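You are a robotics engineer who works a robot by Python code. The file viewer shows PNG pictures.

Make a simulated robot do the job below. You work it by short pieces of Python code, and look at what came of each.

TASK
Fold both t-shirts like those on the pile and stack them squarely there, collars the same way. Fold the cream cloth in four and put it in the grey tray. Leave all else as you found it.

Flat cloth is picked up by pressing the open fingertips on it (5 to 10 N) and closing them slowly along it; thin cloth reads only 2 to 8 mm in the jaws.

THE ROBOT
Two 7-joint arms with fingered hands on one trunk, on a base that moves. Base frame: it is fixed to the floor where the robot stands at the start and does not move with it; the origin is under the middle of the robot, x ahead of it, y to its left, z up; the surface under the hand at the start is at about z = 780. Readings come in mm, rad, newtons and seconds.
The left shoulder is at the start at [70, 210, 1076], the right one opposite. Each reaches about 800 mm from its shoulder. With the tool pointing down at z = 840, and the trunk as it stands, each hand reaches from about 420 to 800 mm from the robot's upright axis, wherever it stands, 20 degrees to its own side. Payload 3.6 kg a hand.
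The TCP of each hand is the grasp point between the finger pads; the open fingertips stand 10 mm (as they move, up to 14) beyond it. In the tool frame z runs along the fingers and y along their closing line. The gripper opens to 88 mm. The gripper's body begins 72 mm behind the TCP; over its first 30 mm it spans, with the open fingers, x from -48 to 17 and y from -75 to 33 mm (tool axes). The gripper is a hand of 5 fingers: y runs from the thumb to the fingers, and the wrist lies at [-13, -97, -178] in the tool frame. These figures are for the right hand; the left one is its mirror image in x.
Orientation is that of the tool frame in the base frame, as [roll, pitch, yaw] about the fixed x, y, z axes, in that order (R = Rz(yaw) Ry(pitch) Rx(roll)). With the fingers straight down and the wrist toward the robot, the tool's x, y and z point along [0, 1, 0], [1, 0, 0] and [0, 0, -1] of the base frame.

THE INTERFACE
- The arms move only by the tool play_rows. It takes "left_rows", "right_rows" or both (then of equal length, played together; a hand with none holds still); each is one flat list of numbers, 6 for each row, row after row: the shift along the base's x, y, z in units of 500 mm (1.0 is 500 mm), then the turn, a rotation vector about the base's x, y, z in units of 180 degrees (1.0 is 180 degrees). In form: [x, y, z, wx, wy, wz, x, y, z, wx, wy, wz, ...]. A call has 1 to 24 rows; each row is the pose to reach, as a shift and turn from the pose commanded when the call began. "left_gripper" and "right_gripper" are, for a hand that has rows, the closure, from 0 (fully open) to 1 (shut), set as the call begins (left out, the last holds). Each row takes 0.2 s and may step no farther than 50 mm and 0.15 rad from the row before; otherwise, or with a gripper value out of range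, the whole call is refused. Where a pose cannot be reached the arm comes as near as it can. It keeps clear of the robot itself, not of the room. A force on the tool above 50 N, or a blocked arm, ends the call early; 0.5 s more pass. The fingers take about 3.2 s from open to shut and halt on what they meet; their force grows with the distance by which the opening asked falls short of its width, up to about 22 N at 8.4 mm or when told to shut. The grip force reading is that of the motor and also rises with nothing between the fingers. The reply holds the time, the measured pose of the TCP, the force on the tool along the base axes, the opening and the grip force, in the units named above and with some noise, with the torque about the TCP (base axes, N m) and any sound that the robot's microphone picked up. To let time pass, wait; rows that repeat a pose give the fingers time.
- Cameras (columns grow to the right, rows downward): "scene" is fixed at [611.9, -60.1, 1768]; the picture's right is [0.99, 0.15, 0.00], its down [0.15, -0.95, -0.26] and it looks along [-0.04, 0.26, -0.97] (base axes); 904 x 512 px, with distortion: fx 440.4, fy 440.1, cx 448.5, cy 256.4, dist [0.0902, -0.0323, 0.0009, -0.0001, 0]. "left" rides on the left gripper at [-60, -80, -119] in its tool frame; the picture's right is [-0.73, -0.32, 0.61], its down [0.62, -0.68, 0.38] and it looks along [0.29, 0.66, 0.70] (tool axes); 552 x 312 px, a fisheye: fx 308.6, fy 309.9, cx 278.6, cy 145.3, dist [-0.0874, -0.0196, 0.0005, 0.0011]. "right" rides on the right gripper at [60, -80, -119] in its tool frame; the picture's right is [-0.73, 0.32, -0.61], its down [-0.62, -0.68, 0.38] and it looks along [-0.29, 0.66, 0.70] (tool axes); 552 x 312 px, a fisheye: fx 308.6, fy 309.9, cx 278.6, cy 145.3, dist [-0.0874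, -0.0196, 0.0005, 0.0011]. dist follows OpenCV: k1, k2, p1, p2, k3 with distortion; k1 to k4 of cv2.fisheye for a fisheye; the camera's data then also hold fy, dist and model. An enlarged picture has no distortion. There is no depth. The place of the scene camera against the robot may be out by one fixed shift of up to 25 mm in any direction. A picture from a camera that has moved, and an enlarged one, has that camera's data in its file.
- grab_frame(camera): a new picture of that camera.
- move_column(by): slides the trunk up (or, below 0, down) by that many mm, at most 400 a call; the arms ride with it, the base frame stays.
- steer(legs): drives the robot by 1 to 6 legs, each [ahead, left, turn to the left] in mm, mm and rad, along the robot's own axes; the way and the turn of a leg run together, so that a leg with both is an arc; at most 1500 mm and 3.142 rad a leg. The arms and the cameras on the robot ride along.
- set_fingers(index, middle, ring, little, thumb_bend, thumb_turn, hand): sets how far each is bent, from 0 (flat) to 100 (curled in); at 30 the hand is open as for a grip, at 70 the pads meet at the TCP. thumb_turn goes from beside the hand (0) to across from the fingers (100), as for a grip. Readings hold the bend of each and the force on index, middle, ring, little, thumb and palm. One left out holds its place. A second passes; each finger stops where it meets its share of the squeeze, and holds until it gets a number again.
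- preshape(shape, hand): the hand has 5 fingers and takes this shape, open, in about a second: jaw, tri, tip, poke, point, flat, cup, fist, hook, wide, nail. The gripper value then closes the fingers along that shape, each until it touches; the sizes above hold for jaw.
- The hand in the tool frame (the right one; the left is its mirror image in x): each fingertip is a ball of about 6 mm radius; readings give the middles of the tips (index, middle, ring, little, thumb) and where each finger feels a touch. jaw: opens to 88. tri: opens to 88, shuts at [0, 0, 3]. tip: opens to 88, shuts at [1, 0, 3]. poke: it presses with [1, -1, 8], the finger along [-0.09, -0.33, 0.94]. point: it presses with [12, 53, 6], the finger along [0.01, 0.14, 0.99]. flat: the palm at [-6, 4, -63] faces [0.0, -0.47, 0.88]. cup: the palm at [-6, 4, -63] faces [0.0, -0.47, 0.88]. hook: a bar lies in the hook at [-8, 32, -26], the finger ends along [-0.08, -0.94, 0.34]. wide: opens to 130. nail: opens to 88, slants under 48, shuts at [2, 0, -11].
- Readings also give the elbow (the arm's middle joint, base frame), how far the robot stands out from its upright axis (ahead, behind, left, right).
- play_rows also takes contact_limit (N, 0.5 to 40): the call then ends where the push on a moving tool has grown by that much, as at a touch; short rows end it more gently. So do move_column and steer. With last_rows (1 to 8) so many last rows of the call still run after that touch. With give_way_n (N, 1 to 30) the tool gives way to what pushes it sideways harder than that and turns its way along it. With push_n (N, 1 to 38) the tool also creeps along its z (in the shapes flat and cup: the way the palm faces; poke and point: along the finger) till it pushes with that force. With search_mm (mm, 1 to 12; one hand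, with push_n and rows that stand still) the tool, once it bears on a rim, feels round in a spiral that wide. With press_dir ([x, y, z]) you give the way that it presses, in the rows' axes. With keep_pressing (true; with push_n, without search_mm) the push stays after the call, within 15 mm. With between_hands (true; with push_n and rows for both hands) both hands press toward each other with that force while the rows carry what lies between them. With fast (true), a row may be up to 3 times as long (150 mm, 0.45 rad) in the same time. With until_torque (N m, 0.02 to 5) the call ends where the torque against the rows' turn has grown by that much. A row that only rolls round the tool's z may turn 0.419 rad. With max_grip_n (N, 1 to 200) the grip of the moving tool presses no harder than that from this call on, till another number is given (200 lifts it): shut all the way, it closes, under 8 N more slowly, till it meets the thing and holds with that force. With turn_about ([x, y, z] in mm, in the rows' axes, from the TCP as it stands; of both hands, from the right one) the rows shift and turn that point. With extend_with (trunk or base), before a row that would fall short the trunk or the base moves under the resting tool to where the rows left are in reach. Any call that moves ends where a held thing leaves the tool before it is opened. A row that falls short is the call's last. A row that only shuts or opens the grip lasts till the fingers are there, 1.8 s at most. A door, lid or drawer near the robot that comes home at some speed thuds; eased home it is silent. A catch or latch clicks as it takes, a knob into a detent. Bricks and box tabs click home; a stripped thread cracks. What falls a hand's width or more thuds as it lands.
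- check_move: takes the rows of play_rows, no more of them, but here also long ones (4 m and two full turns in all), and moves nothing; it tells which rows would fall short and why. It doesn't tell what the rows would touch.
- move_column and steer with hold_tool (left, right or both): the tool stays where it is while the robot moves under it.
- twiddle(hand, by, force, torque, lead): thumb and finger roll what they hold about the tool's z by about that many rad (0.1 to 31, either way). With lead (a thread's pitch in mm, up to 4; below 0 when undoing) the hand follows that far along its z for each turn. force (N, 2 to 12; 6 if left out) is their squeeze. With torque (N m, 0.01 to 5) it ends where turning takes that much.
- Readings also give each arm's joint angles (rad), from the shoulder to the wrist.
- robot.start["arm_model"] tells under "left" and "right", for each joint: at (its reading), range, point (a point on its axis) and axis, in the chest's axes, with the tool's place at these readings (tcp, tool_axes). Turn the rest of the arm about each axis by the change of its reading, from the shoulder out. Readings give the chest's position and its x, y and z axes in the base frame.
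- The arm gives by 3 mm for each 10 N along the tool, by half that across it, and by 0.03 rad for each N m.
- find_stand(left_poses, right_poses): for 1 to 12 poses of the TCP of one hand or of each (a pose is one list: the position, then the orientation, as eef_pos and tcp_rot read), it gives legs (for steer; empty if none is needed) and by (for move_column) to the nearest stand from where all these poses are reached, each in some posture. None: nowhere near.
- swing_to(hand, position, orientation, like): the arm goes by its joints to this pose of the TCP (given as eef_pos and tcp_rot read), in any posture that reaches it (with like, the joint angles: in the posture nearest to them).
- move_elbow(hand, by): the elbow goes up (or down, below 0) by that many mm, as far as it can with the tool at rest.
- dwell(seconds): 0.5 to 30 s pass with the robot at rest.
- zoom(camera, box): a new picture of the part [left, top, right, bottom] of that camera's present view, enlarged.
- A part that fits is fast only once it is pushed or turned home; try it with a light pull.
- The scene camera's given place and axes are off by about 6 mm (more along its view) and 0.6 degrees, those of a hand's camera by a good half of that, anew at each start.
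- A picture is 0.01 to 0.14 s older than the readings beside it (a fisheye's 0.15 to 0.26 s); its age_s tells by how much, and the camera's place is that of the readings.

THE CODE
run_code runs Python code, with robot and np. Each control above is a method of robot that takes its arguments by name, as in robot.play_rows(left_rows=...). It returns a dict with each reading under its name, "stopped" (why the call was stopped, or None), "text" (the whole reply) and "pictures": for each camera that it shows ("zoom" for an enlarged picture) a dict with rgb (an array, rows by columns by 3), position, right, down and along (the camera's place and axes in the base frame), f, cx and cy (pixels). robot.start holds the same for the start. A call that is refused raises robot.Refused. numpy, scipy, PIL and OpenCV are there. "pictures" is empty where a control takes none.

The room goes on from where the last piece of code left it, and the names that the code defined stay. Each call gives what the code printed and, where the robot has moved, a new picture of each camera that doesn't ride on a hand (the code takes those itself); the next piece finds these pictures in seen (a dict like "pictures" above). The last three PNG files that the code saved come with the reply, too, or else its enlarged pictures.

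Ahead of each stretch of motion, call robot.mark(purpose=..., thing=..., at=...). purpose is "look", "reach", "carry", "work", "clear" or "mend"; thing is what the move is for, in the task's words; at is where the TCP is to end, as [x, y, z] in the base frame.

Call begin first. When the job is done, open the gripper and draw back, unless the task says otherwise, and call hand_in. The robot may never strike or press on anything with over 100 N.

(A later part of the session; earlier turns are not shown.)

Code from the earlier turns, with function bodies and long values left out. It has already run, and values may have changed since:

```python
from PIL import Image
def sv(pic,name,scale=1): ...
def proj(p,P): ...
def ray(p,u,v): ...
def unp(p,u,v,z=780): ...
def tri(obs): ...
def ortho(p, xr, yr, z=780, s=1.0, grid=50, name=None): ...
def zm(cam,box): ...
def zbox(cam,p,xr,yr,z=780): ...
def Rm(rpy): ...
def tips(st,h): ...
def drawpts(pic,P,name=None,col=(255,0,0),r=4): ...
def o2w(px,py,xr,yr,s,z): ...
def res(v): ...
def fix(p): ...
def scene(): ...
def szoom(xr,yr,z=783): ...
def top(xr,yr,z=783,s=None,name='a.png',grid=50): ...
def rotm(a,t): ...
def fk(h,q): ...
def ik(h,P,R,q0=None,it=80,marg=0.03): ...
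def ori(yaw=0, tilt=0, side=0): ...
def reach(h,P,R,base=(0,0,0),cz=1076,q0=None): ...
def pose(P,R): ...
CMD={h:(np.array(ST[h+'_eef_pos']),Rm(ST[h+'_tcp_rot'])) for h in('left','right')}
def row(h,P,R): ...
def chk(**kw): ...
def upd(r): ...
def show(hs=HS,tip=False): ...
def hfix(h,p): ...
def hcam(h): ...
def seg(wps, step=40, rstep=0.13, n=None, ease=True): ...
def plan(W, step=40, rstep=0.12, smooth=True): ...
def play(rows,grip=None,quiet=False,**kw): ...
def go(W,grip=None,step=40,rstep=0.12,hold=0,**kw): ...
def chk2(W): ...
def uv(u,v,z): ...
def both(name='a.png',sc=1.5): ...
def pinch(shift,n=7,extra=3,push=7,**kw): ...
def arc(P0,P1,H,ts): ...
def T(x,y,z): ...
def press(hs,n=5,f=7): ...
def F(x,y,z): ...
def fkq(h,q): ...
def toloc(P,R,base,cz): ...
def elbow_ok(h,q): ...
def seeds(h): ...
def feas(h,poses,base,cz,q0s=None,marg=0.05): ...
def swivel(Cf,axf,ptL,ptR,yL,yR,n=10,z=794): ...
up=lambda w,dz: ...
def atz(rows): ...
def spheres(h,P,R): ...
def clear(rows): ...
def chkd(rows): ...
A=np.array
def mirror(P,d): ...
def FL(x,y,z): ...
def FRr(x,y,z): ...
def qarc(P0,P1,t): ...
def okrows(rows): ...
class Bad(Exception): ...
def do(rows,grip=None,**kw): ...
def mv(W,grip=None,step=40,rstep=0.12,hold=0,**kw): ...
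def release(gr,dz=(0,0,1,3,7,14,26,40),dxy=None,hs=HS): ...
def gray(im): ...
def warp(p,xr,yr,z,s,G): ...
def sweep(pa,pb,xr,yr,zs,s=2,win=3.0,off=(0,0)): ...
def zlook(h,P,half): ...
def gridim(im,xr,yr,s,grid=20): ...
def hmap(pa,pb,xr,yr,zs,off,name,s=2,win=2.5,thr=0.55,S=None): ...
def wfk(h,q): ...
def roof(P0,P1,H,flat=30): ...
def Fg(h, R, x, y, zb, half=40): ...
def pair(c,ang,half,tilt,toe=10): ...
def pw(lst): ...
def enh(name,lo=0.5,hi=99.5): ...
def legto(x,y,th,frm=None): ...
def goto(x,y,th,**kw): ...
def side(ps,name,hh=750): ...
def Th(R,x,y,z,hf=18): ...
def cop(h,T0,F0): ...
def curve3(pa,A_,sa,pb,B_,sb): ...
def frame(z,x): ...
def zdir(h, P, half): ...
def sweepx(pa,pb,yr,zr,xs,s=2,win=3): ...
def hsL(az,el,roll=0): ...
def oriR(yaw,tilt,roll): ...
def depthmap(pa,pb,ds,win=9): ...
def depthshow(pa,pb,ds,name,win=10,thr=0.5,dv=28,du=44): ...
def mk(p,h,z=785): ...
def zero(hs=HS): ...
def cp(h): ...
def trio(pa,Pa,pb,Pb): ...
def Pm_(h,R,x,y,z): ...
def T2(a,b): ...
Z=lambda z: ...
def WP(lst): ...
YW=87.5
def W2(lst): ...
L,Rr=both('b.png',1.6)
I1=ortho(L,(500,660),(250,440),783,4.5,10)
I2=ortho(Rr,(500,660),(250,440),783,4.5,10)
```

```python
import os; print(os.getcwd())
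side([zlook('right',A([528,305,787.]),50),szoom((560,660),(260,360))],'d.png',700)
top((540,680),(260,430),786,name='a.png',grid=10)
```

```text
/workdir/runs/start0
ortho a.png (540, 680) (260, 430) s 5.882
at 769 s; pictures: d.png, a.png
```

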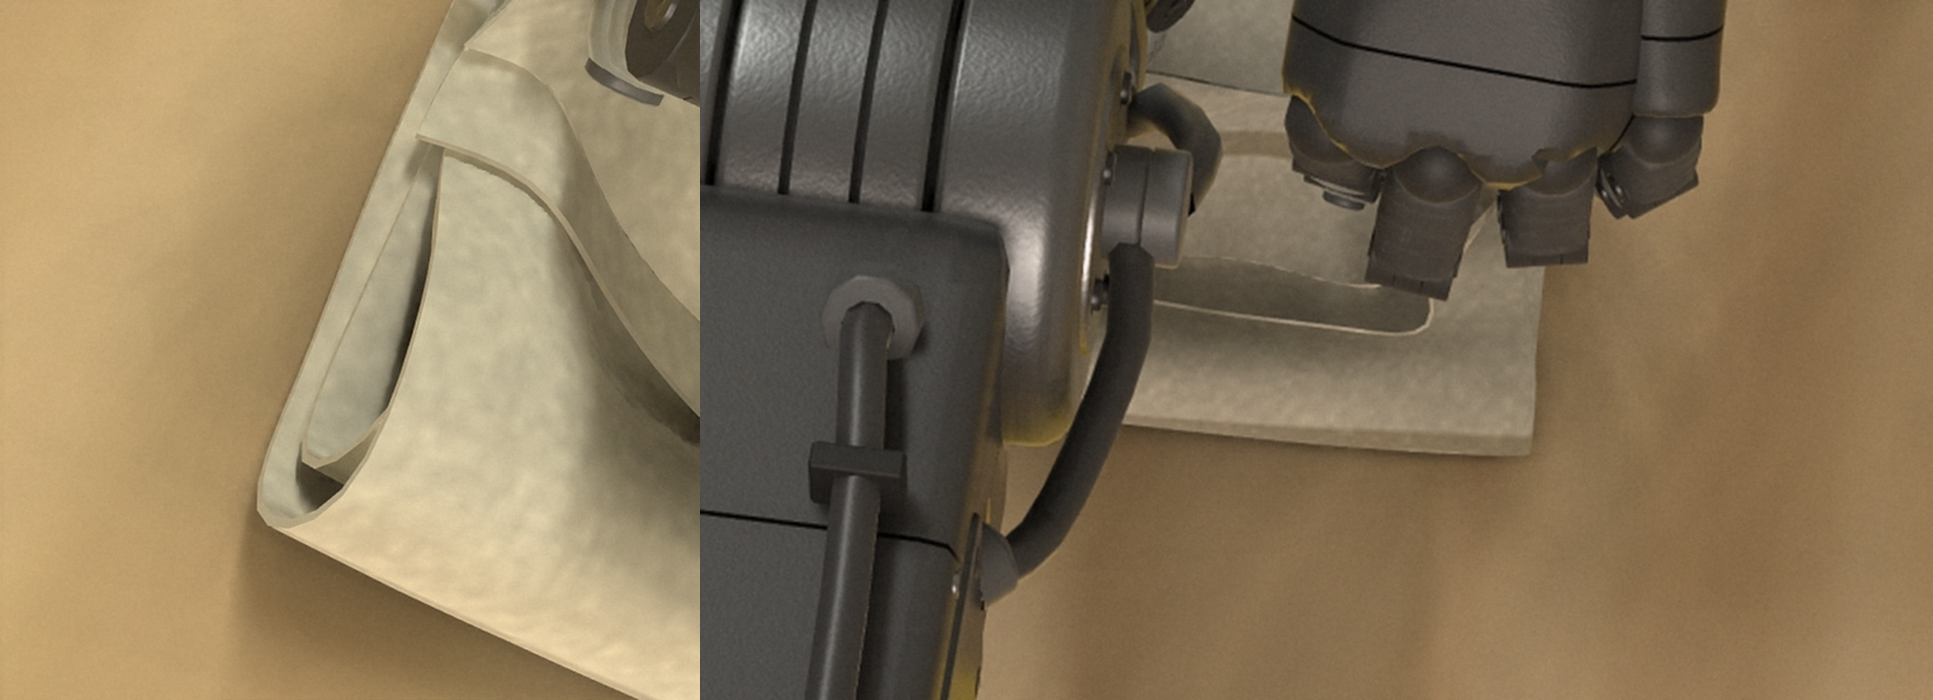

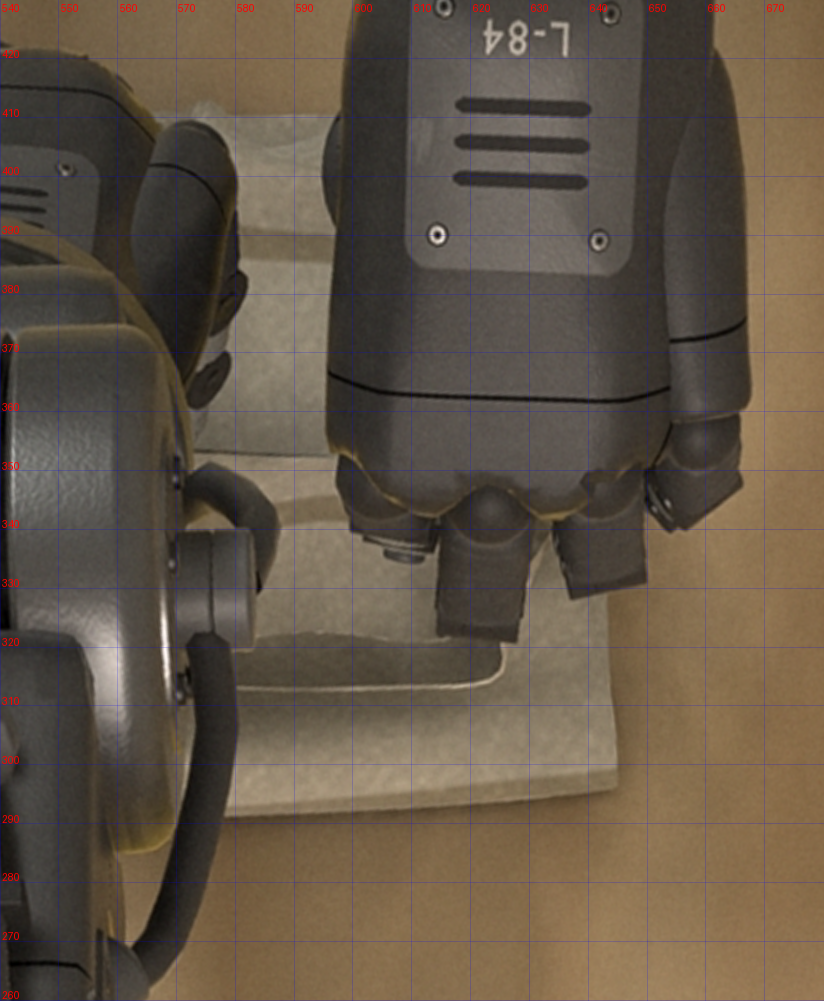

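```python
robot.mark(purpose='work',thing='cream cloth',at=[616,370,800])
u=A([np.cos(np.radians(88.3)),np.sin(np.radians(88.3)),0])
pr,Rr_=CMD['right']; pl,Rl_=CMD['left']; pr=A([535.2,350,800.5]); pl=A([614.7,340.5,800.])
ds=[1,3.5,6.5,9.5,12.5,15.5,18.5,21.5,24.5,27.5,30]
play({'right':[(pr+u*d,Rr_) for d in ds],'left':[(pl+u*d,Rl_) for d in ds]},grip={'left':0.35,'right':0.35},quiet=True)
show(tip=True)
L,Rr=both('b.png',1.6)
side([zlook('left',A([570,360,790.]),130),zlook('right',A([545,350,790.]),130)],'a.png',800)
```

```text
t 771.5 stop None base [149.1, 267.5, -0.008] chest z 1078.7
  left [615.6, 370.7, 800.0] [3.138, -0.005, -0.04] F [-0.3, -0.8, -0.4] gap 58.4 gf 0.0 ff [0.0, 0.0, 0.0, 0.1, 0.1, 0.0] q [1.58, 0.82, -1.9, 1.8, 2.01, -0.77, -0.9] el [455.0, 684.0, 1071.0]
    tips [[609.2, 335.6, 797.5], [623.3, 335.4, 797.1], [637.9, 334.3, 799.5], [649.6, 331.9, 811.6], [617.3, 406.5, 796.1]]
  right [536.4, 379.6, 800.2] [-3.14, -0.002, 3.1] F [0.6, -0.4, 0.3] gap 55.8 gf 0.2 ff [0.0, 0.0, 0.0, 0.1, 0.0, 0.1] q [1.46, 0.3, -1.77, 1.87, 1.34, -0.74, 0.09] el [519.0, -4.0, 1039.0]
    tips [[532.7, 414.9, 796.9], [547.1, 414.2, 796.8], [560.5, 413.3, 799.5], [573.3, 414.0, 810.0], [534.8, 343.7, 798.4]]
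at 771 s; pictures: scene, b.png, a.png
```

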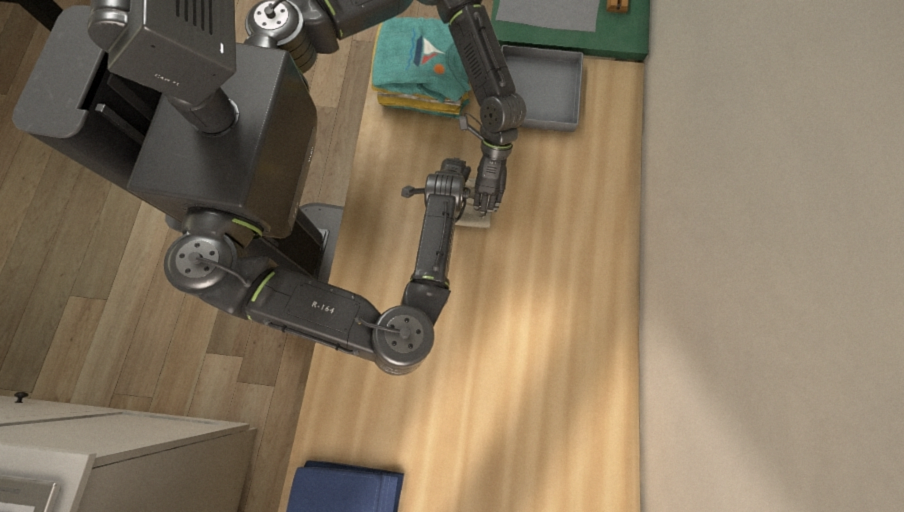

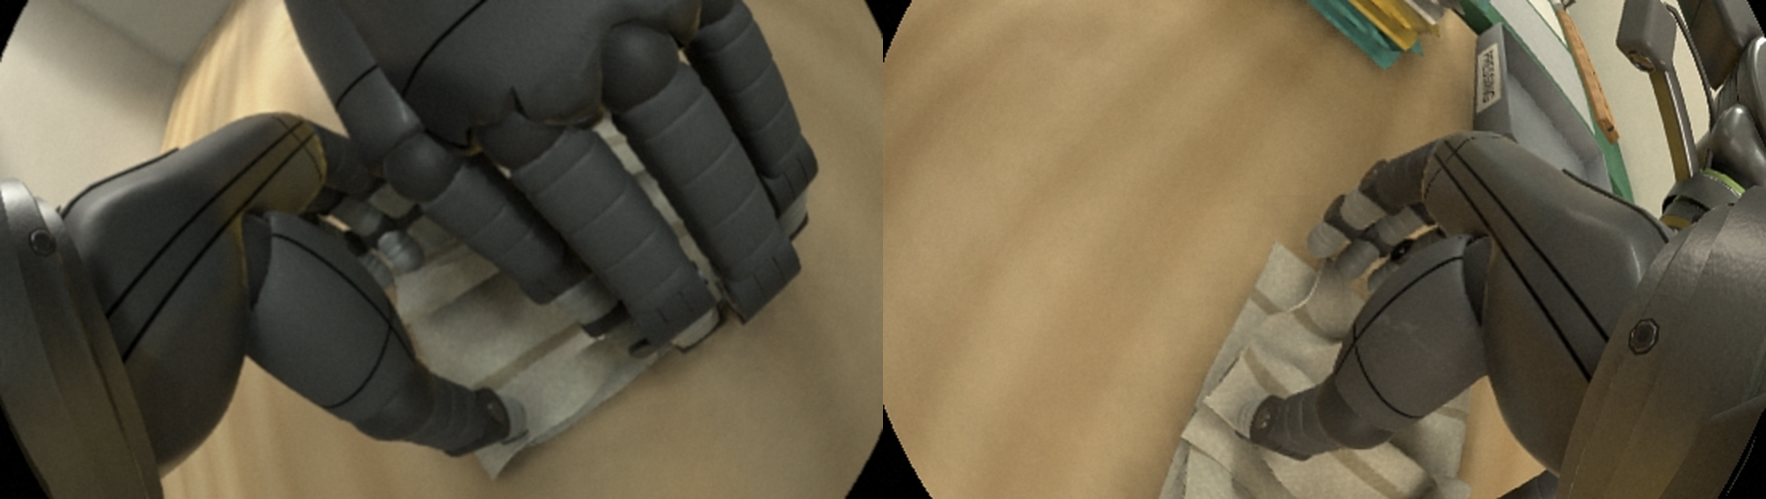

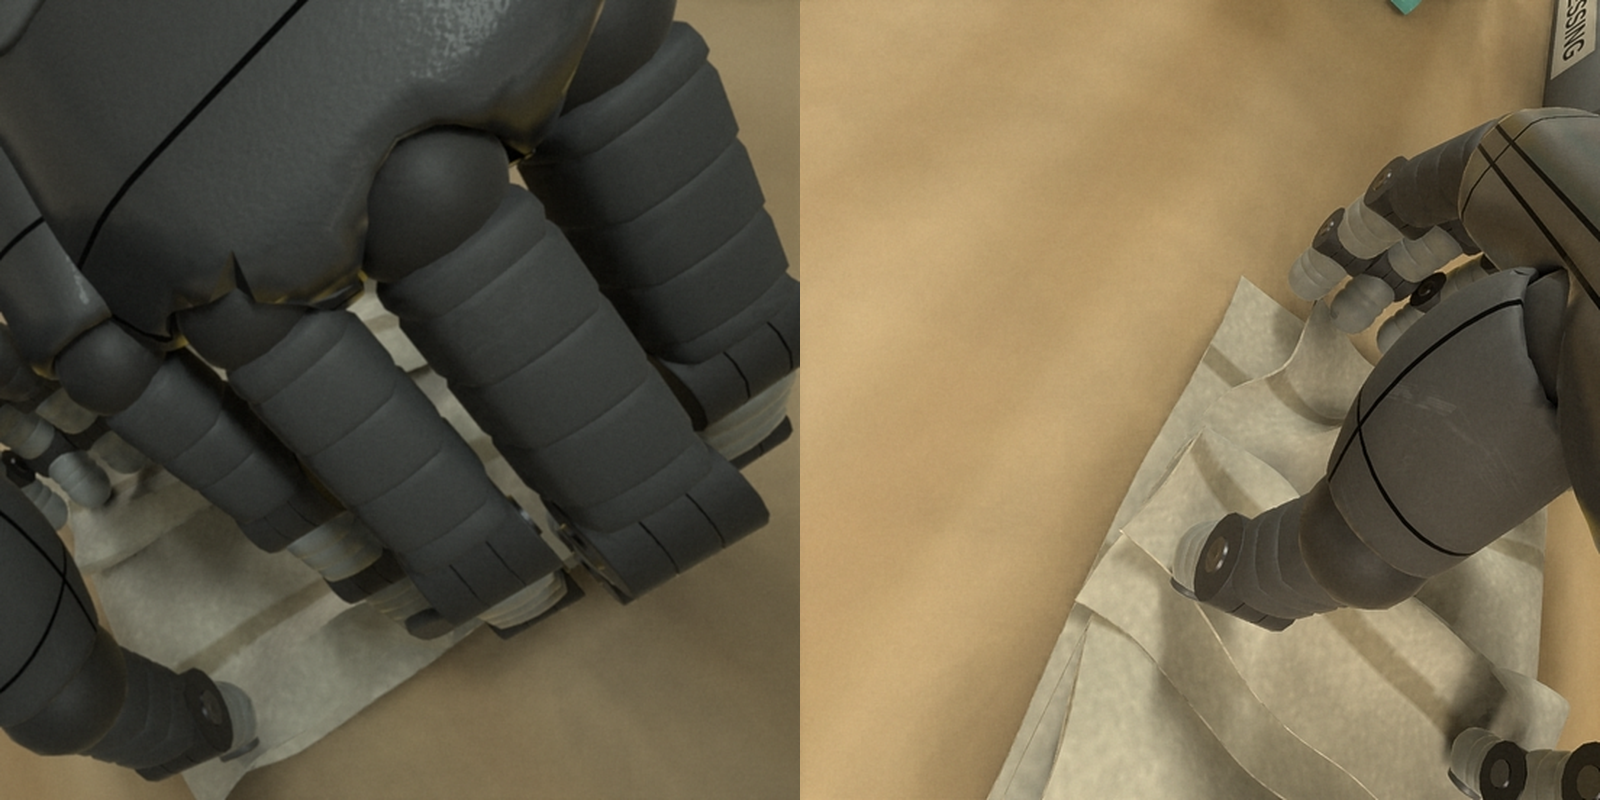

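```python
robot.mark(purpose='reach',thing='cream cloth',at=[615,292,830])
YW=90
W={'right':[(A([536.3,380,822.]),ori(88,0)),(A([535.5,345,836.]),ori(89,0)),(A([535,292,832.]),ori(YW,0))],
   'left':[(A([615.8,371,822.]),ori(-92,0)),(A([616,340,836.]),ori(-91,0)),(A([616,292,832.]),ori(YW-180,0))]}
rows=plan(W,15)
play({h:v[:2] for h,v in rows.items()},quiet=True)
play({h:v[2:] for h,v in rows.items()},grip={'left':0.6,'right':0.6},quiet=True)
show(tip=True)
L,Rr=both('b.png',1.6)
I1=ortho(L,(500,660),(250,440),786,4.5,10); I2=ortho(Rr,(500,660),(250,440),786,4.5,10)
side([{'rgb':A(I1)},{'rgb':A(I2)}],'a.png',855)
```

```text
t 774.2 stop None base [149.1, 267.5, -0.008] chest z 1077.1
  left [616.3, 291.2, 832.7] [-3.138, 0.003, -0.007] F [0.1, -0.2, -0.4] gap 34.8 gf 0.0 ff [0.1, 0.1, 0.1, 0.1, 0.0, 0.0] q [1.69, 0.61, -1.93, 1.79, 1.99, -0.7, -0.63] el [491.0, 632.0, 1099.0]
    tips [[611.3, 266.8, 829.1], [625.2, 267.5, 830.3], [639.3, 265.8, 832.6], [652.6, 265.2, 842.4], [616.1, 314.9, 830.5]]
  right [535.2, 291.5, 831.9] [3.136, 0.007, 3.135] F [0.7, 0.0, 0.8] gap 35.6 gf 0.1 ff [0.1, 0.0, 0.0, 0.1, 0.0, 0.0] q [1.52, 0.6, -1.74, 2.07, 1.49, -0.77, -0.11] el [489.0, -90.0, 1059.0]
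    tips [[529.7, 315.1, 829.2], [544.3, 314.9, 829.8], [559.2, 315.5, 831.9], [570.9, 317.4, 841.9], [534.9, 268.1, 829.9]]
at 774 s; pictures: scene, b.png, a.png
```

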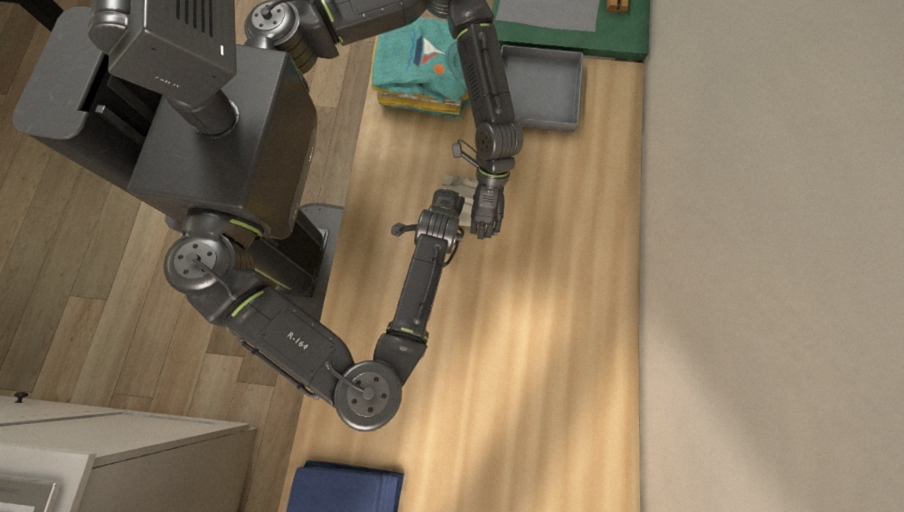

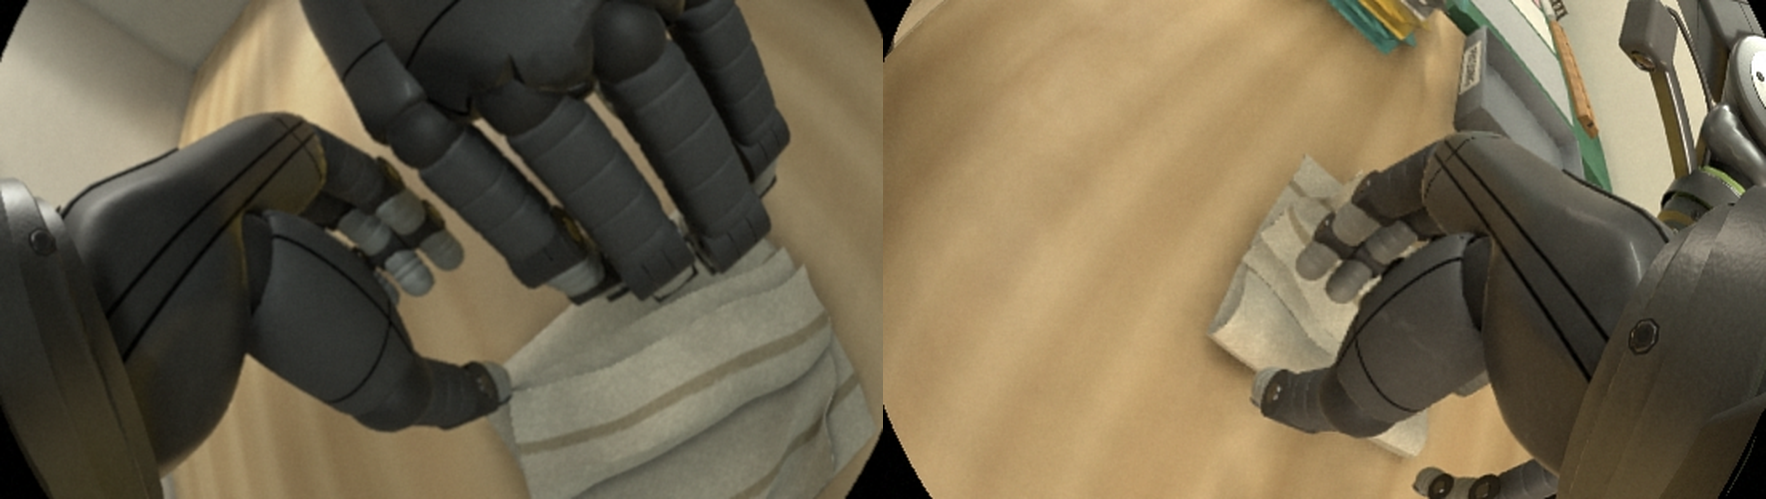

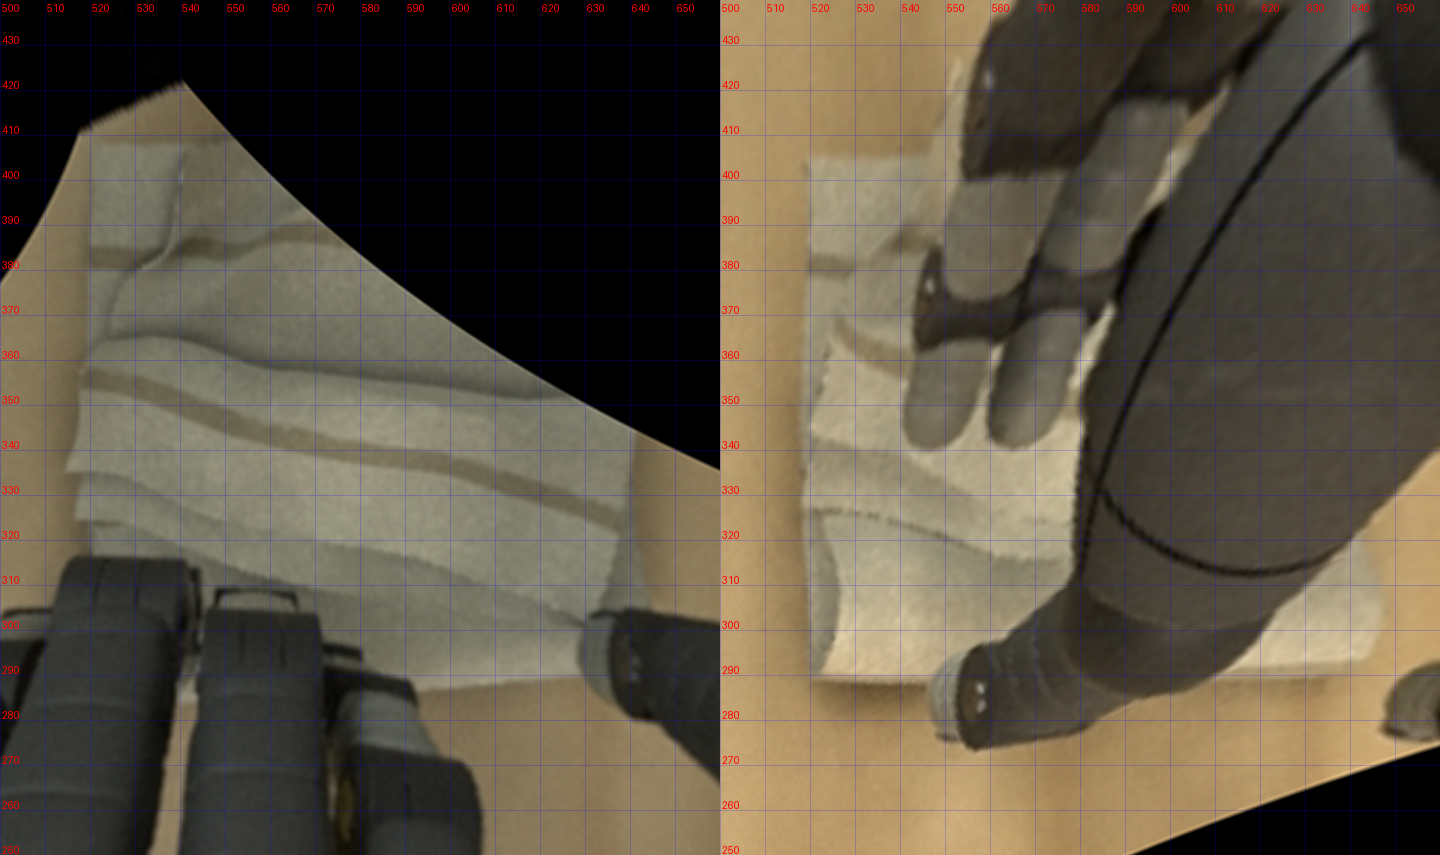

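```python
pL=zlook('left',A([600,320,790.]),80); pS=szoom((540,670),(270,420))
side([pL,pS],'a.png',800)
ortho(pS,(540,670),(270,420),790,6,10,'b.png')
print(pL['rgb'].shape,pS['rgb'].shape)
```

```text
(552, 552, 3) (513, 904, 3)
at 774 s; pictures: b.png
```

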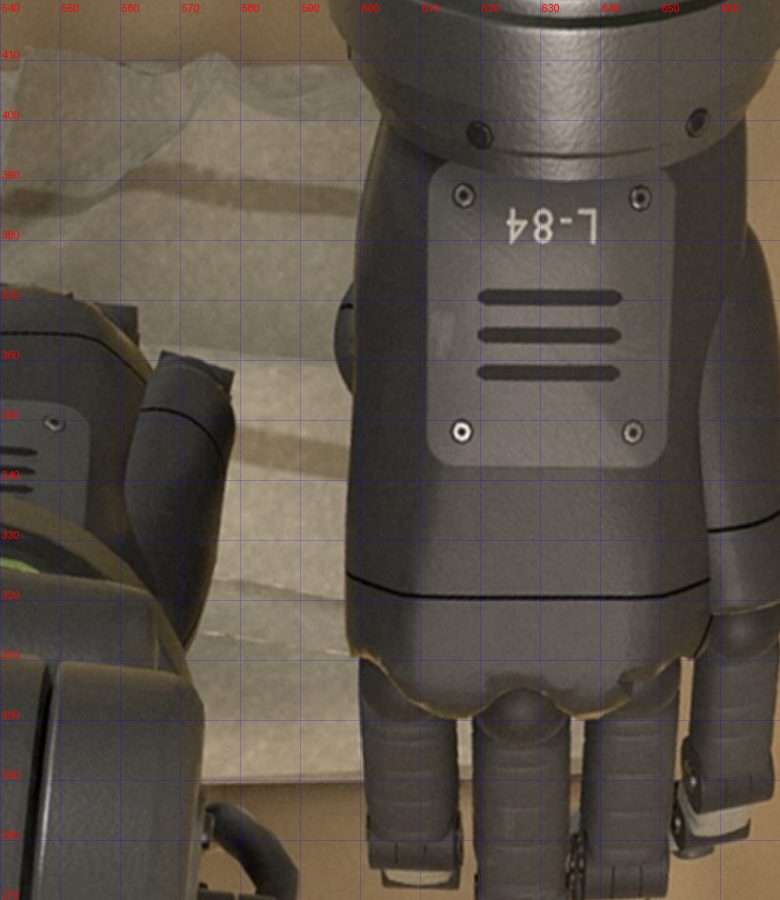

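```python
pR=zlook('right',A([540,320,790.]),70); pR2=zlook('right',A([630,300,790.]),60)
side([pL,pR],'a.png',800); side([pR2],'c.png',600)
I1=ortho(pL,(540,660),(270,380),790,6,10); I1.save('d.png')
```

```text
at 774 s; pictures: a.png, c.png, d.png
```

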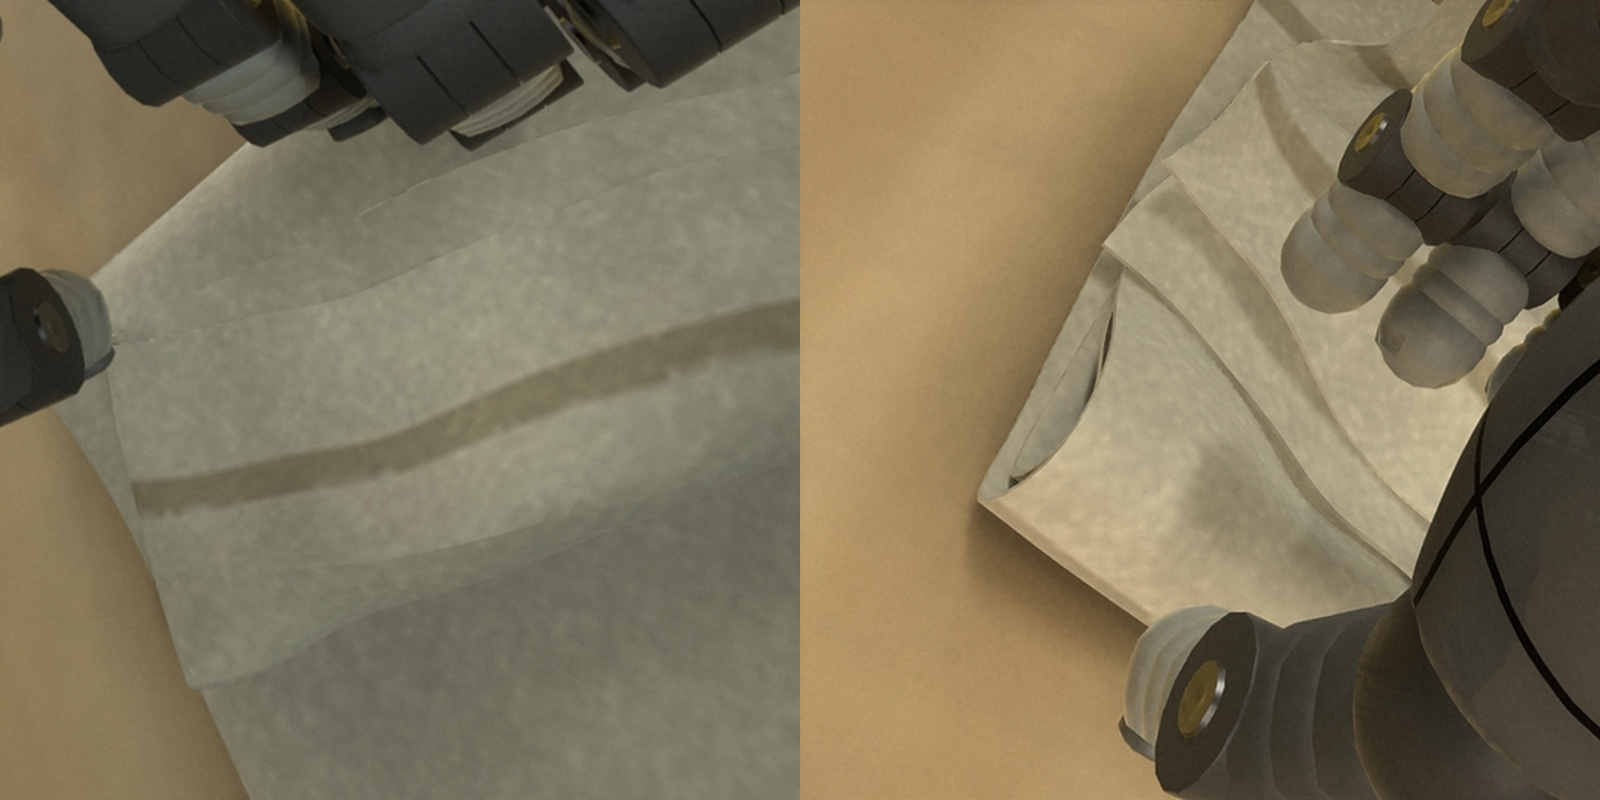

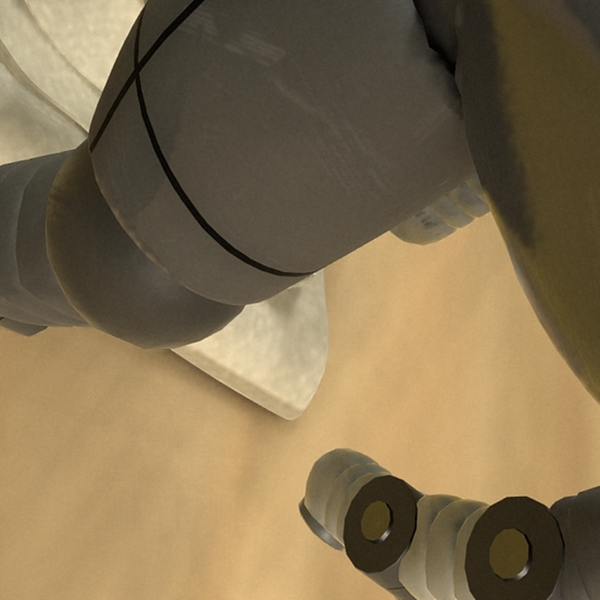

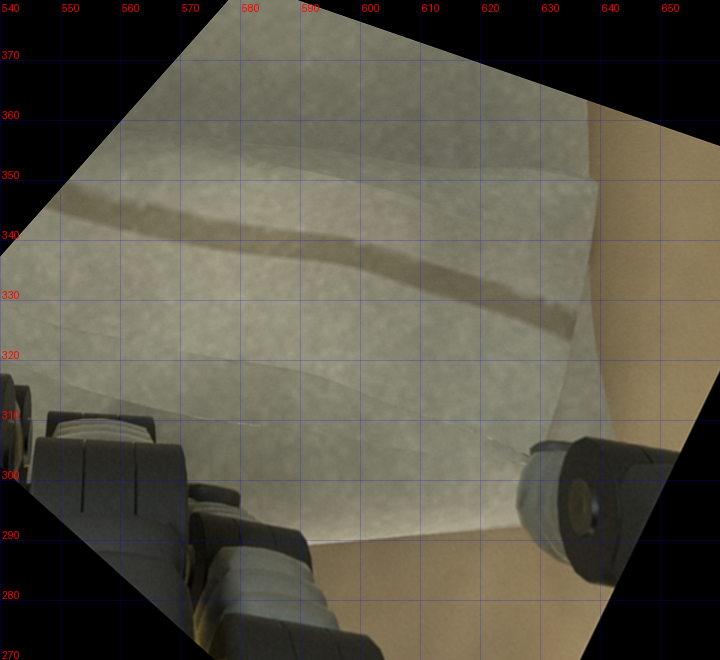

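```python
RL=ori(-92,-12)
st=Fg('left',RL,616,295,800,36)
W={'right':[(A([536,284,815.]),ori(90,0)),(A([536,281.5,798.]),ori(90,0))],
   'left':[(st[0]+A([0,-8,14]),ori(-91,-7)),st]}
rows=plan(W,8); chkd(rows)
sw=[Fg('left',RL,616+0.03*(y-295),y,z,36) for y,z in [(295,791),(310,790),(330,788),(370,788),(405,789),(425,800)]]
chkd({'left':[rows['left'][-1]]+sw,'right':[rows['right'][-1]]*7})
print(st[0], [ (round(np.linalg.norm(a-b)-ra-rb,1),i,j) for i,(a,ra) in enumerate(spheres('left',*st)) for j,(b,rb) in enumerate(spheres('right',*rows['right'][-1])) if np.linalg.norm(a-b)-ra-rb<10])
```

```text
every row is in reach
rows 6 clear (np.float64(3.3), 5)
every row is in reach
rows 7 clear (np.float64(2.3), 1)
[615.208 329.638 816.419] [(np.float64(3.3), 3, 3), (np.float64(8.2), 3, 4)]
at 774 s; pictures: scene
```

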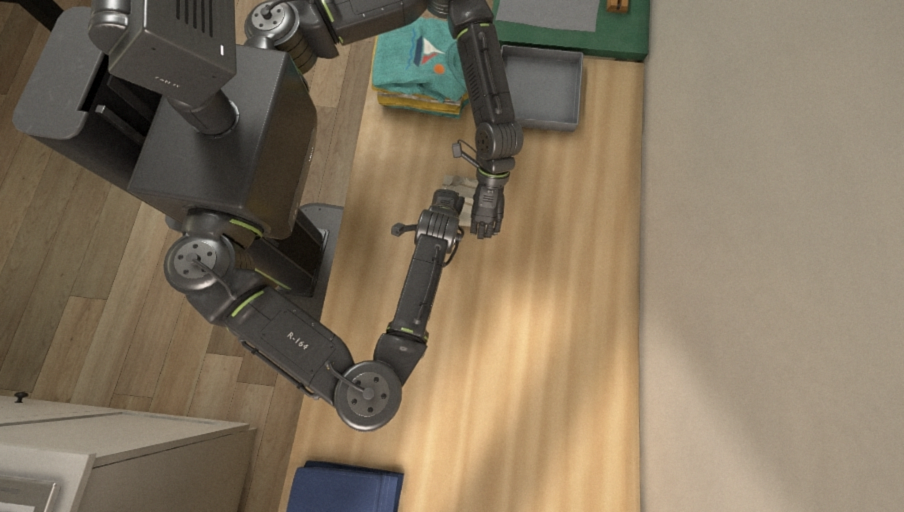

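```python
robot.mark(purpose='work',thing='cream cloth',at=[536,281.5,794])
play(rows,grip={'left':0.32},quiet=True)
play({'right':[(A([536,281.5,z]),ori(90,0)) for z in (796,794.5)]},quiet=True)
press(['right'],4,4)
show(tip=True)
L,Rr=both('b.png',1.6)
side([mk(zlook('left',A([605,310,790.]),110),'left',792),zlook('right',A([545,305,790.]),110)],'a.png',800)
```

```text
t 777.9 stop None base [149.1, 267.5, -0.008] chest z 1077.8
  left [615.5, 330.1, 816.8] [-2.939, -0.005, -0.029] F [0.2, -0.7, -0.9] gap 59.5 gf 0.0 ff [0.0, 0.0, 0.0, 0.0, 0.0, 0.0] q [1.75, 0.59, -2.02, 1.8, 1.89, -0.81, -0.57] el [492.0, 628.0, 1115.0]
    tips [[609.5, 295.4, 805.6], [623.2, 294.9, 806.0], [637.7, 293.1, 808.7], [650.5, 291.1, 820.3], [616.3, 365.9, 821.9]]
  right [535.7, 281.3, 793.0] [-3.138, -0.003, 3.142] F [0.6, -0.5, 3.4] gap 35.4 gf 0.0 ff [0.0, 0.0, 0.1, 0.0, 0.1, 0.1] q [1.46, 0.61, -1.8, 2.04, 1.46, -0.72, -0.17] el [485.0, -93.0, 1041.0]
    tips [[530.0, 304.8, 790.1], [544.6, 304.0, 789.4], [559.5, 305.5, 792.5], [571.3, 307.5, 802.4], [535.5, 257.9, 791.2]]
at 778 s; pictures: scene, b.png, a.png
```

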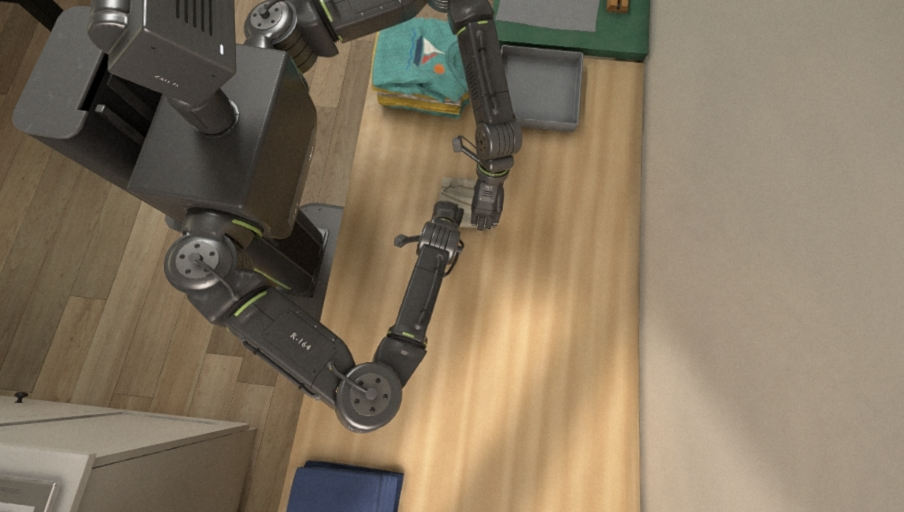

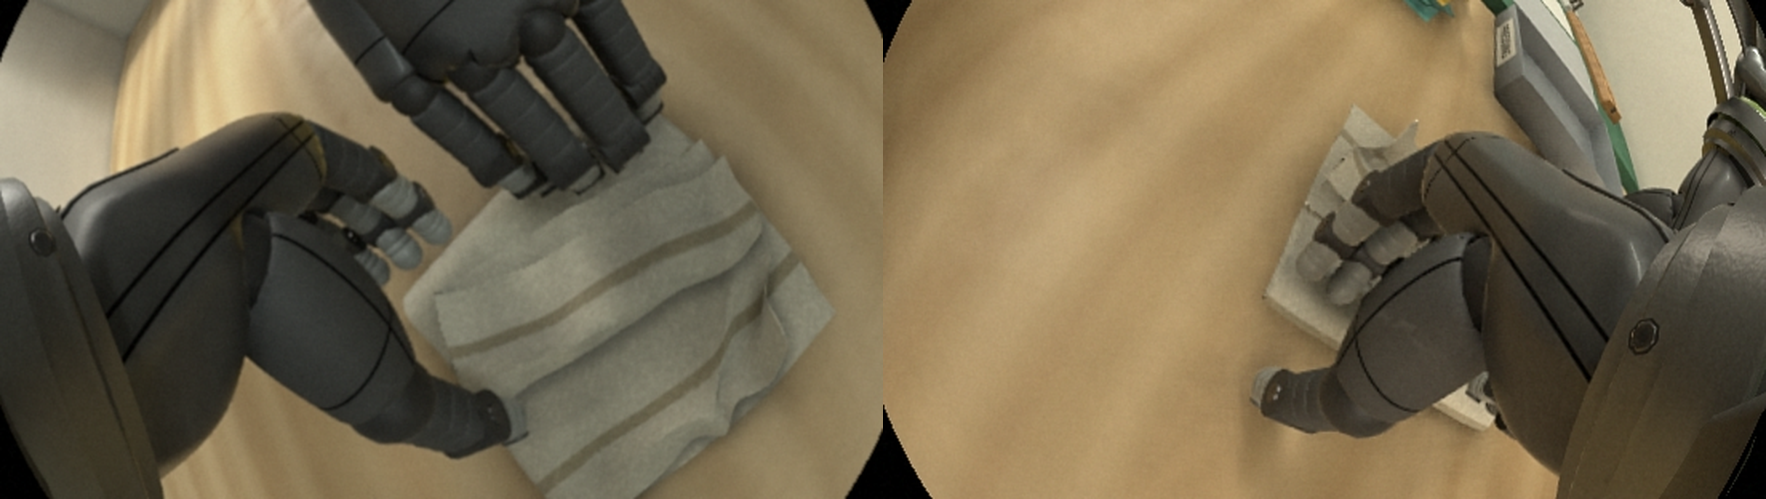

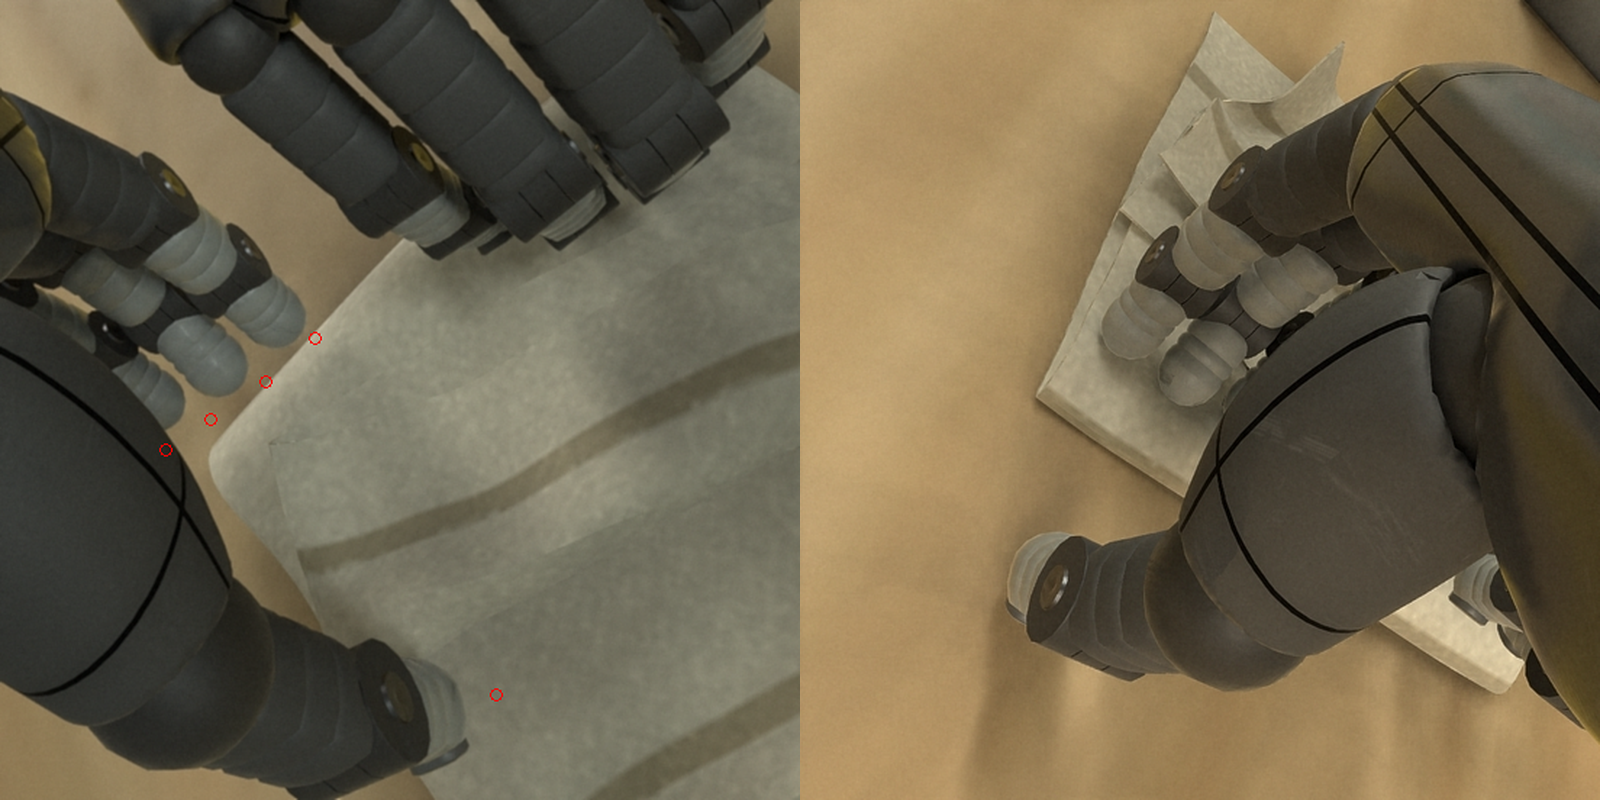

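```python
robot.mark(purpose='work',thing='cream cloth',at=[617,375,805])
SW=lambda y,z:Fg('left',RL,614+0.02*(y-295),y,z,36)
play(plan({'left':[SW(296,792),SW(300,789.5),SW(315,789),SW(338,787.5)]},6),quiet=True)
show(tip=True)
L,Rr=both('b.png',1.6)
side([zlook('left',A([600,345,790.]),130),zlook('right',A([545,340,790.]),80)],'a.png',800)
```

```text
t 780.2 stop None base [149.1, 267.5, -0.008] chest z 1078.2
  left [613.3, 372.3, 803.2] [-2.932, 0.005, -0.037] F [-0.2, -0.4, -0.3] gap 59.5 gf 0.1 ff [0.0, 0.1, 0.0, 0.0, 0.0, 0.1] q [1.74, 0.69, -2.05, 1.82, 1.91, -0.82, -0.68] el [476.0, 655.0, 1108.0]
    tips [[607.0, 337.7, 791.8], [620.6, 337.1, 792.1], [635.1, 335.2, 794.7], [648.0, 333.0, 806.1], [614.5, 408.0, 808.6]]
  right [535.7, 281.3, 792.9] [-3.138, -0.003, 3.142] F [0.8, -0.6, 3.1] gap 35.8 gf 0.0 ff [0.1, 0.0, 0.1, 0.0, 0.0, 0.0] q [1.46, 0.61, -1.8, 2.04, 1.46, -0.72, -0.17] el [485.0, -93.0, 1041.0]
    tips [[530.0, 304.8, 790.0], [544.6, 304.0, 789.3], [559.5, 305.5, 792.4], [571.3, 307.5, 802.3], [535.5, 257.9, 791.1]]
at 780 s; pictures: scene, b.png, a.png
```

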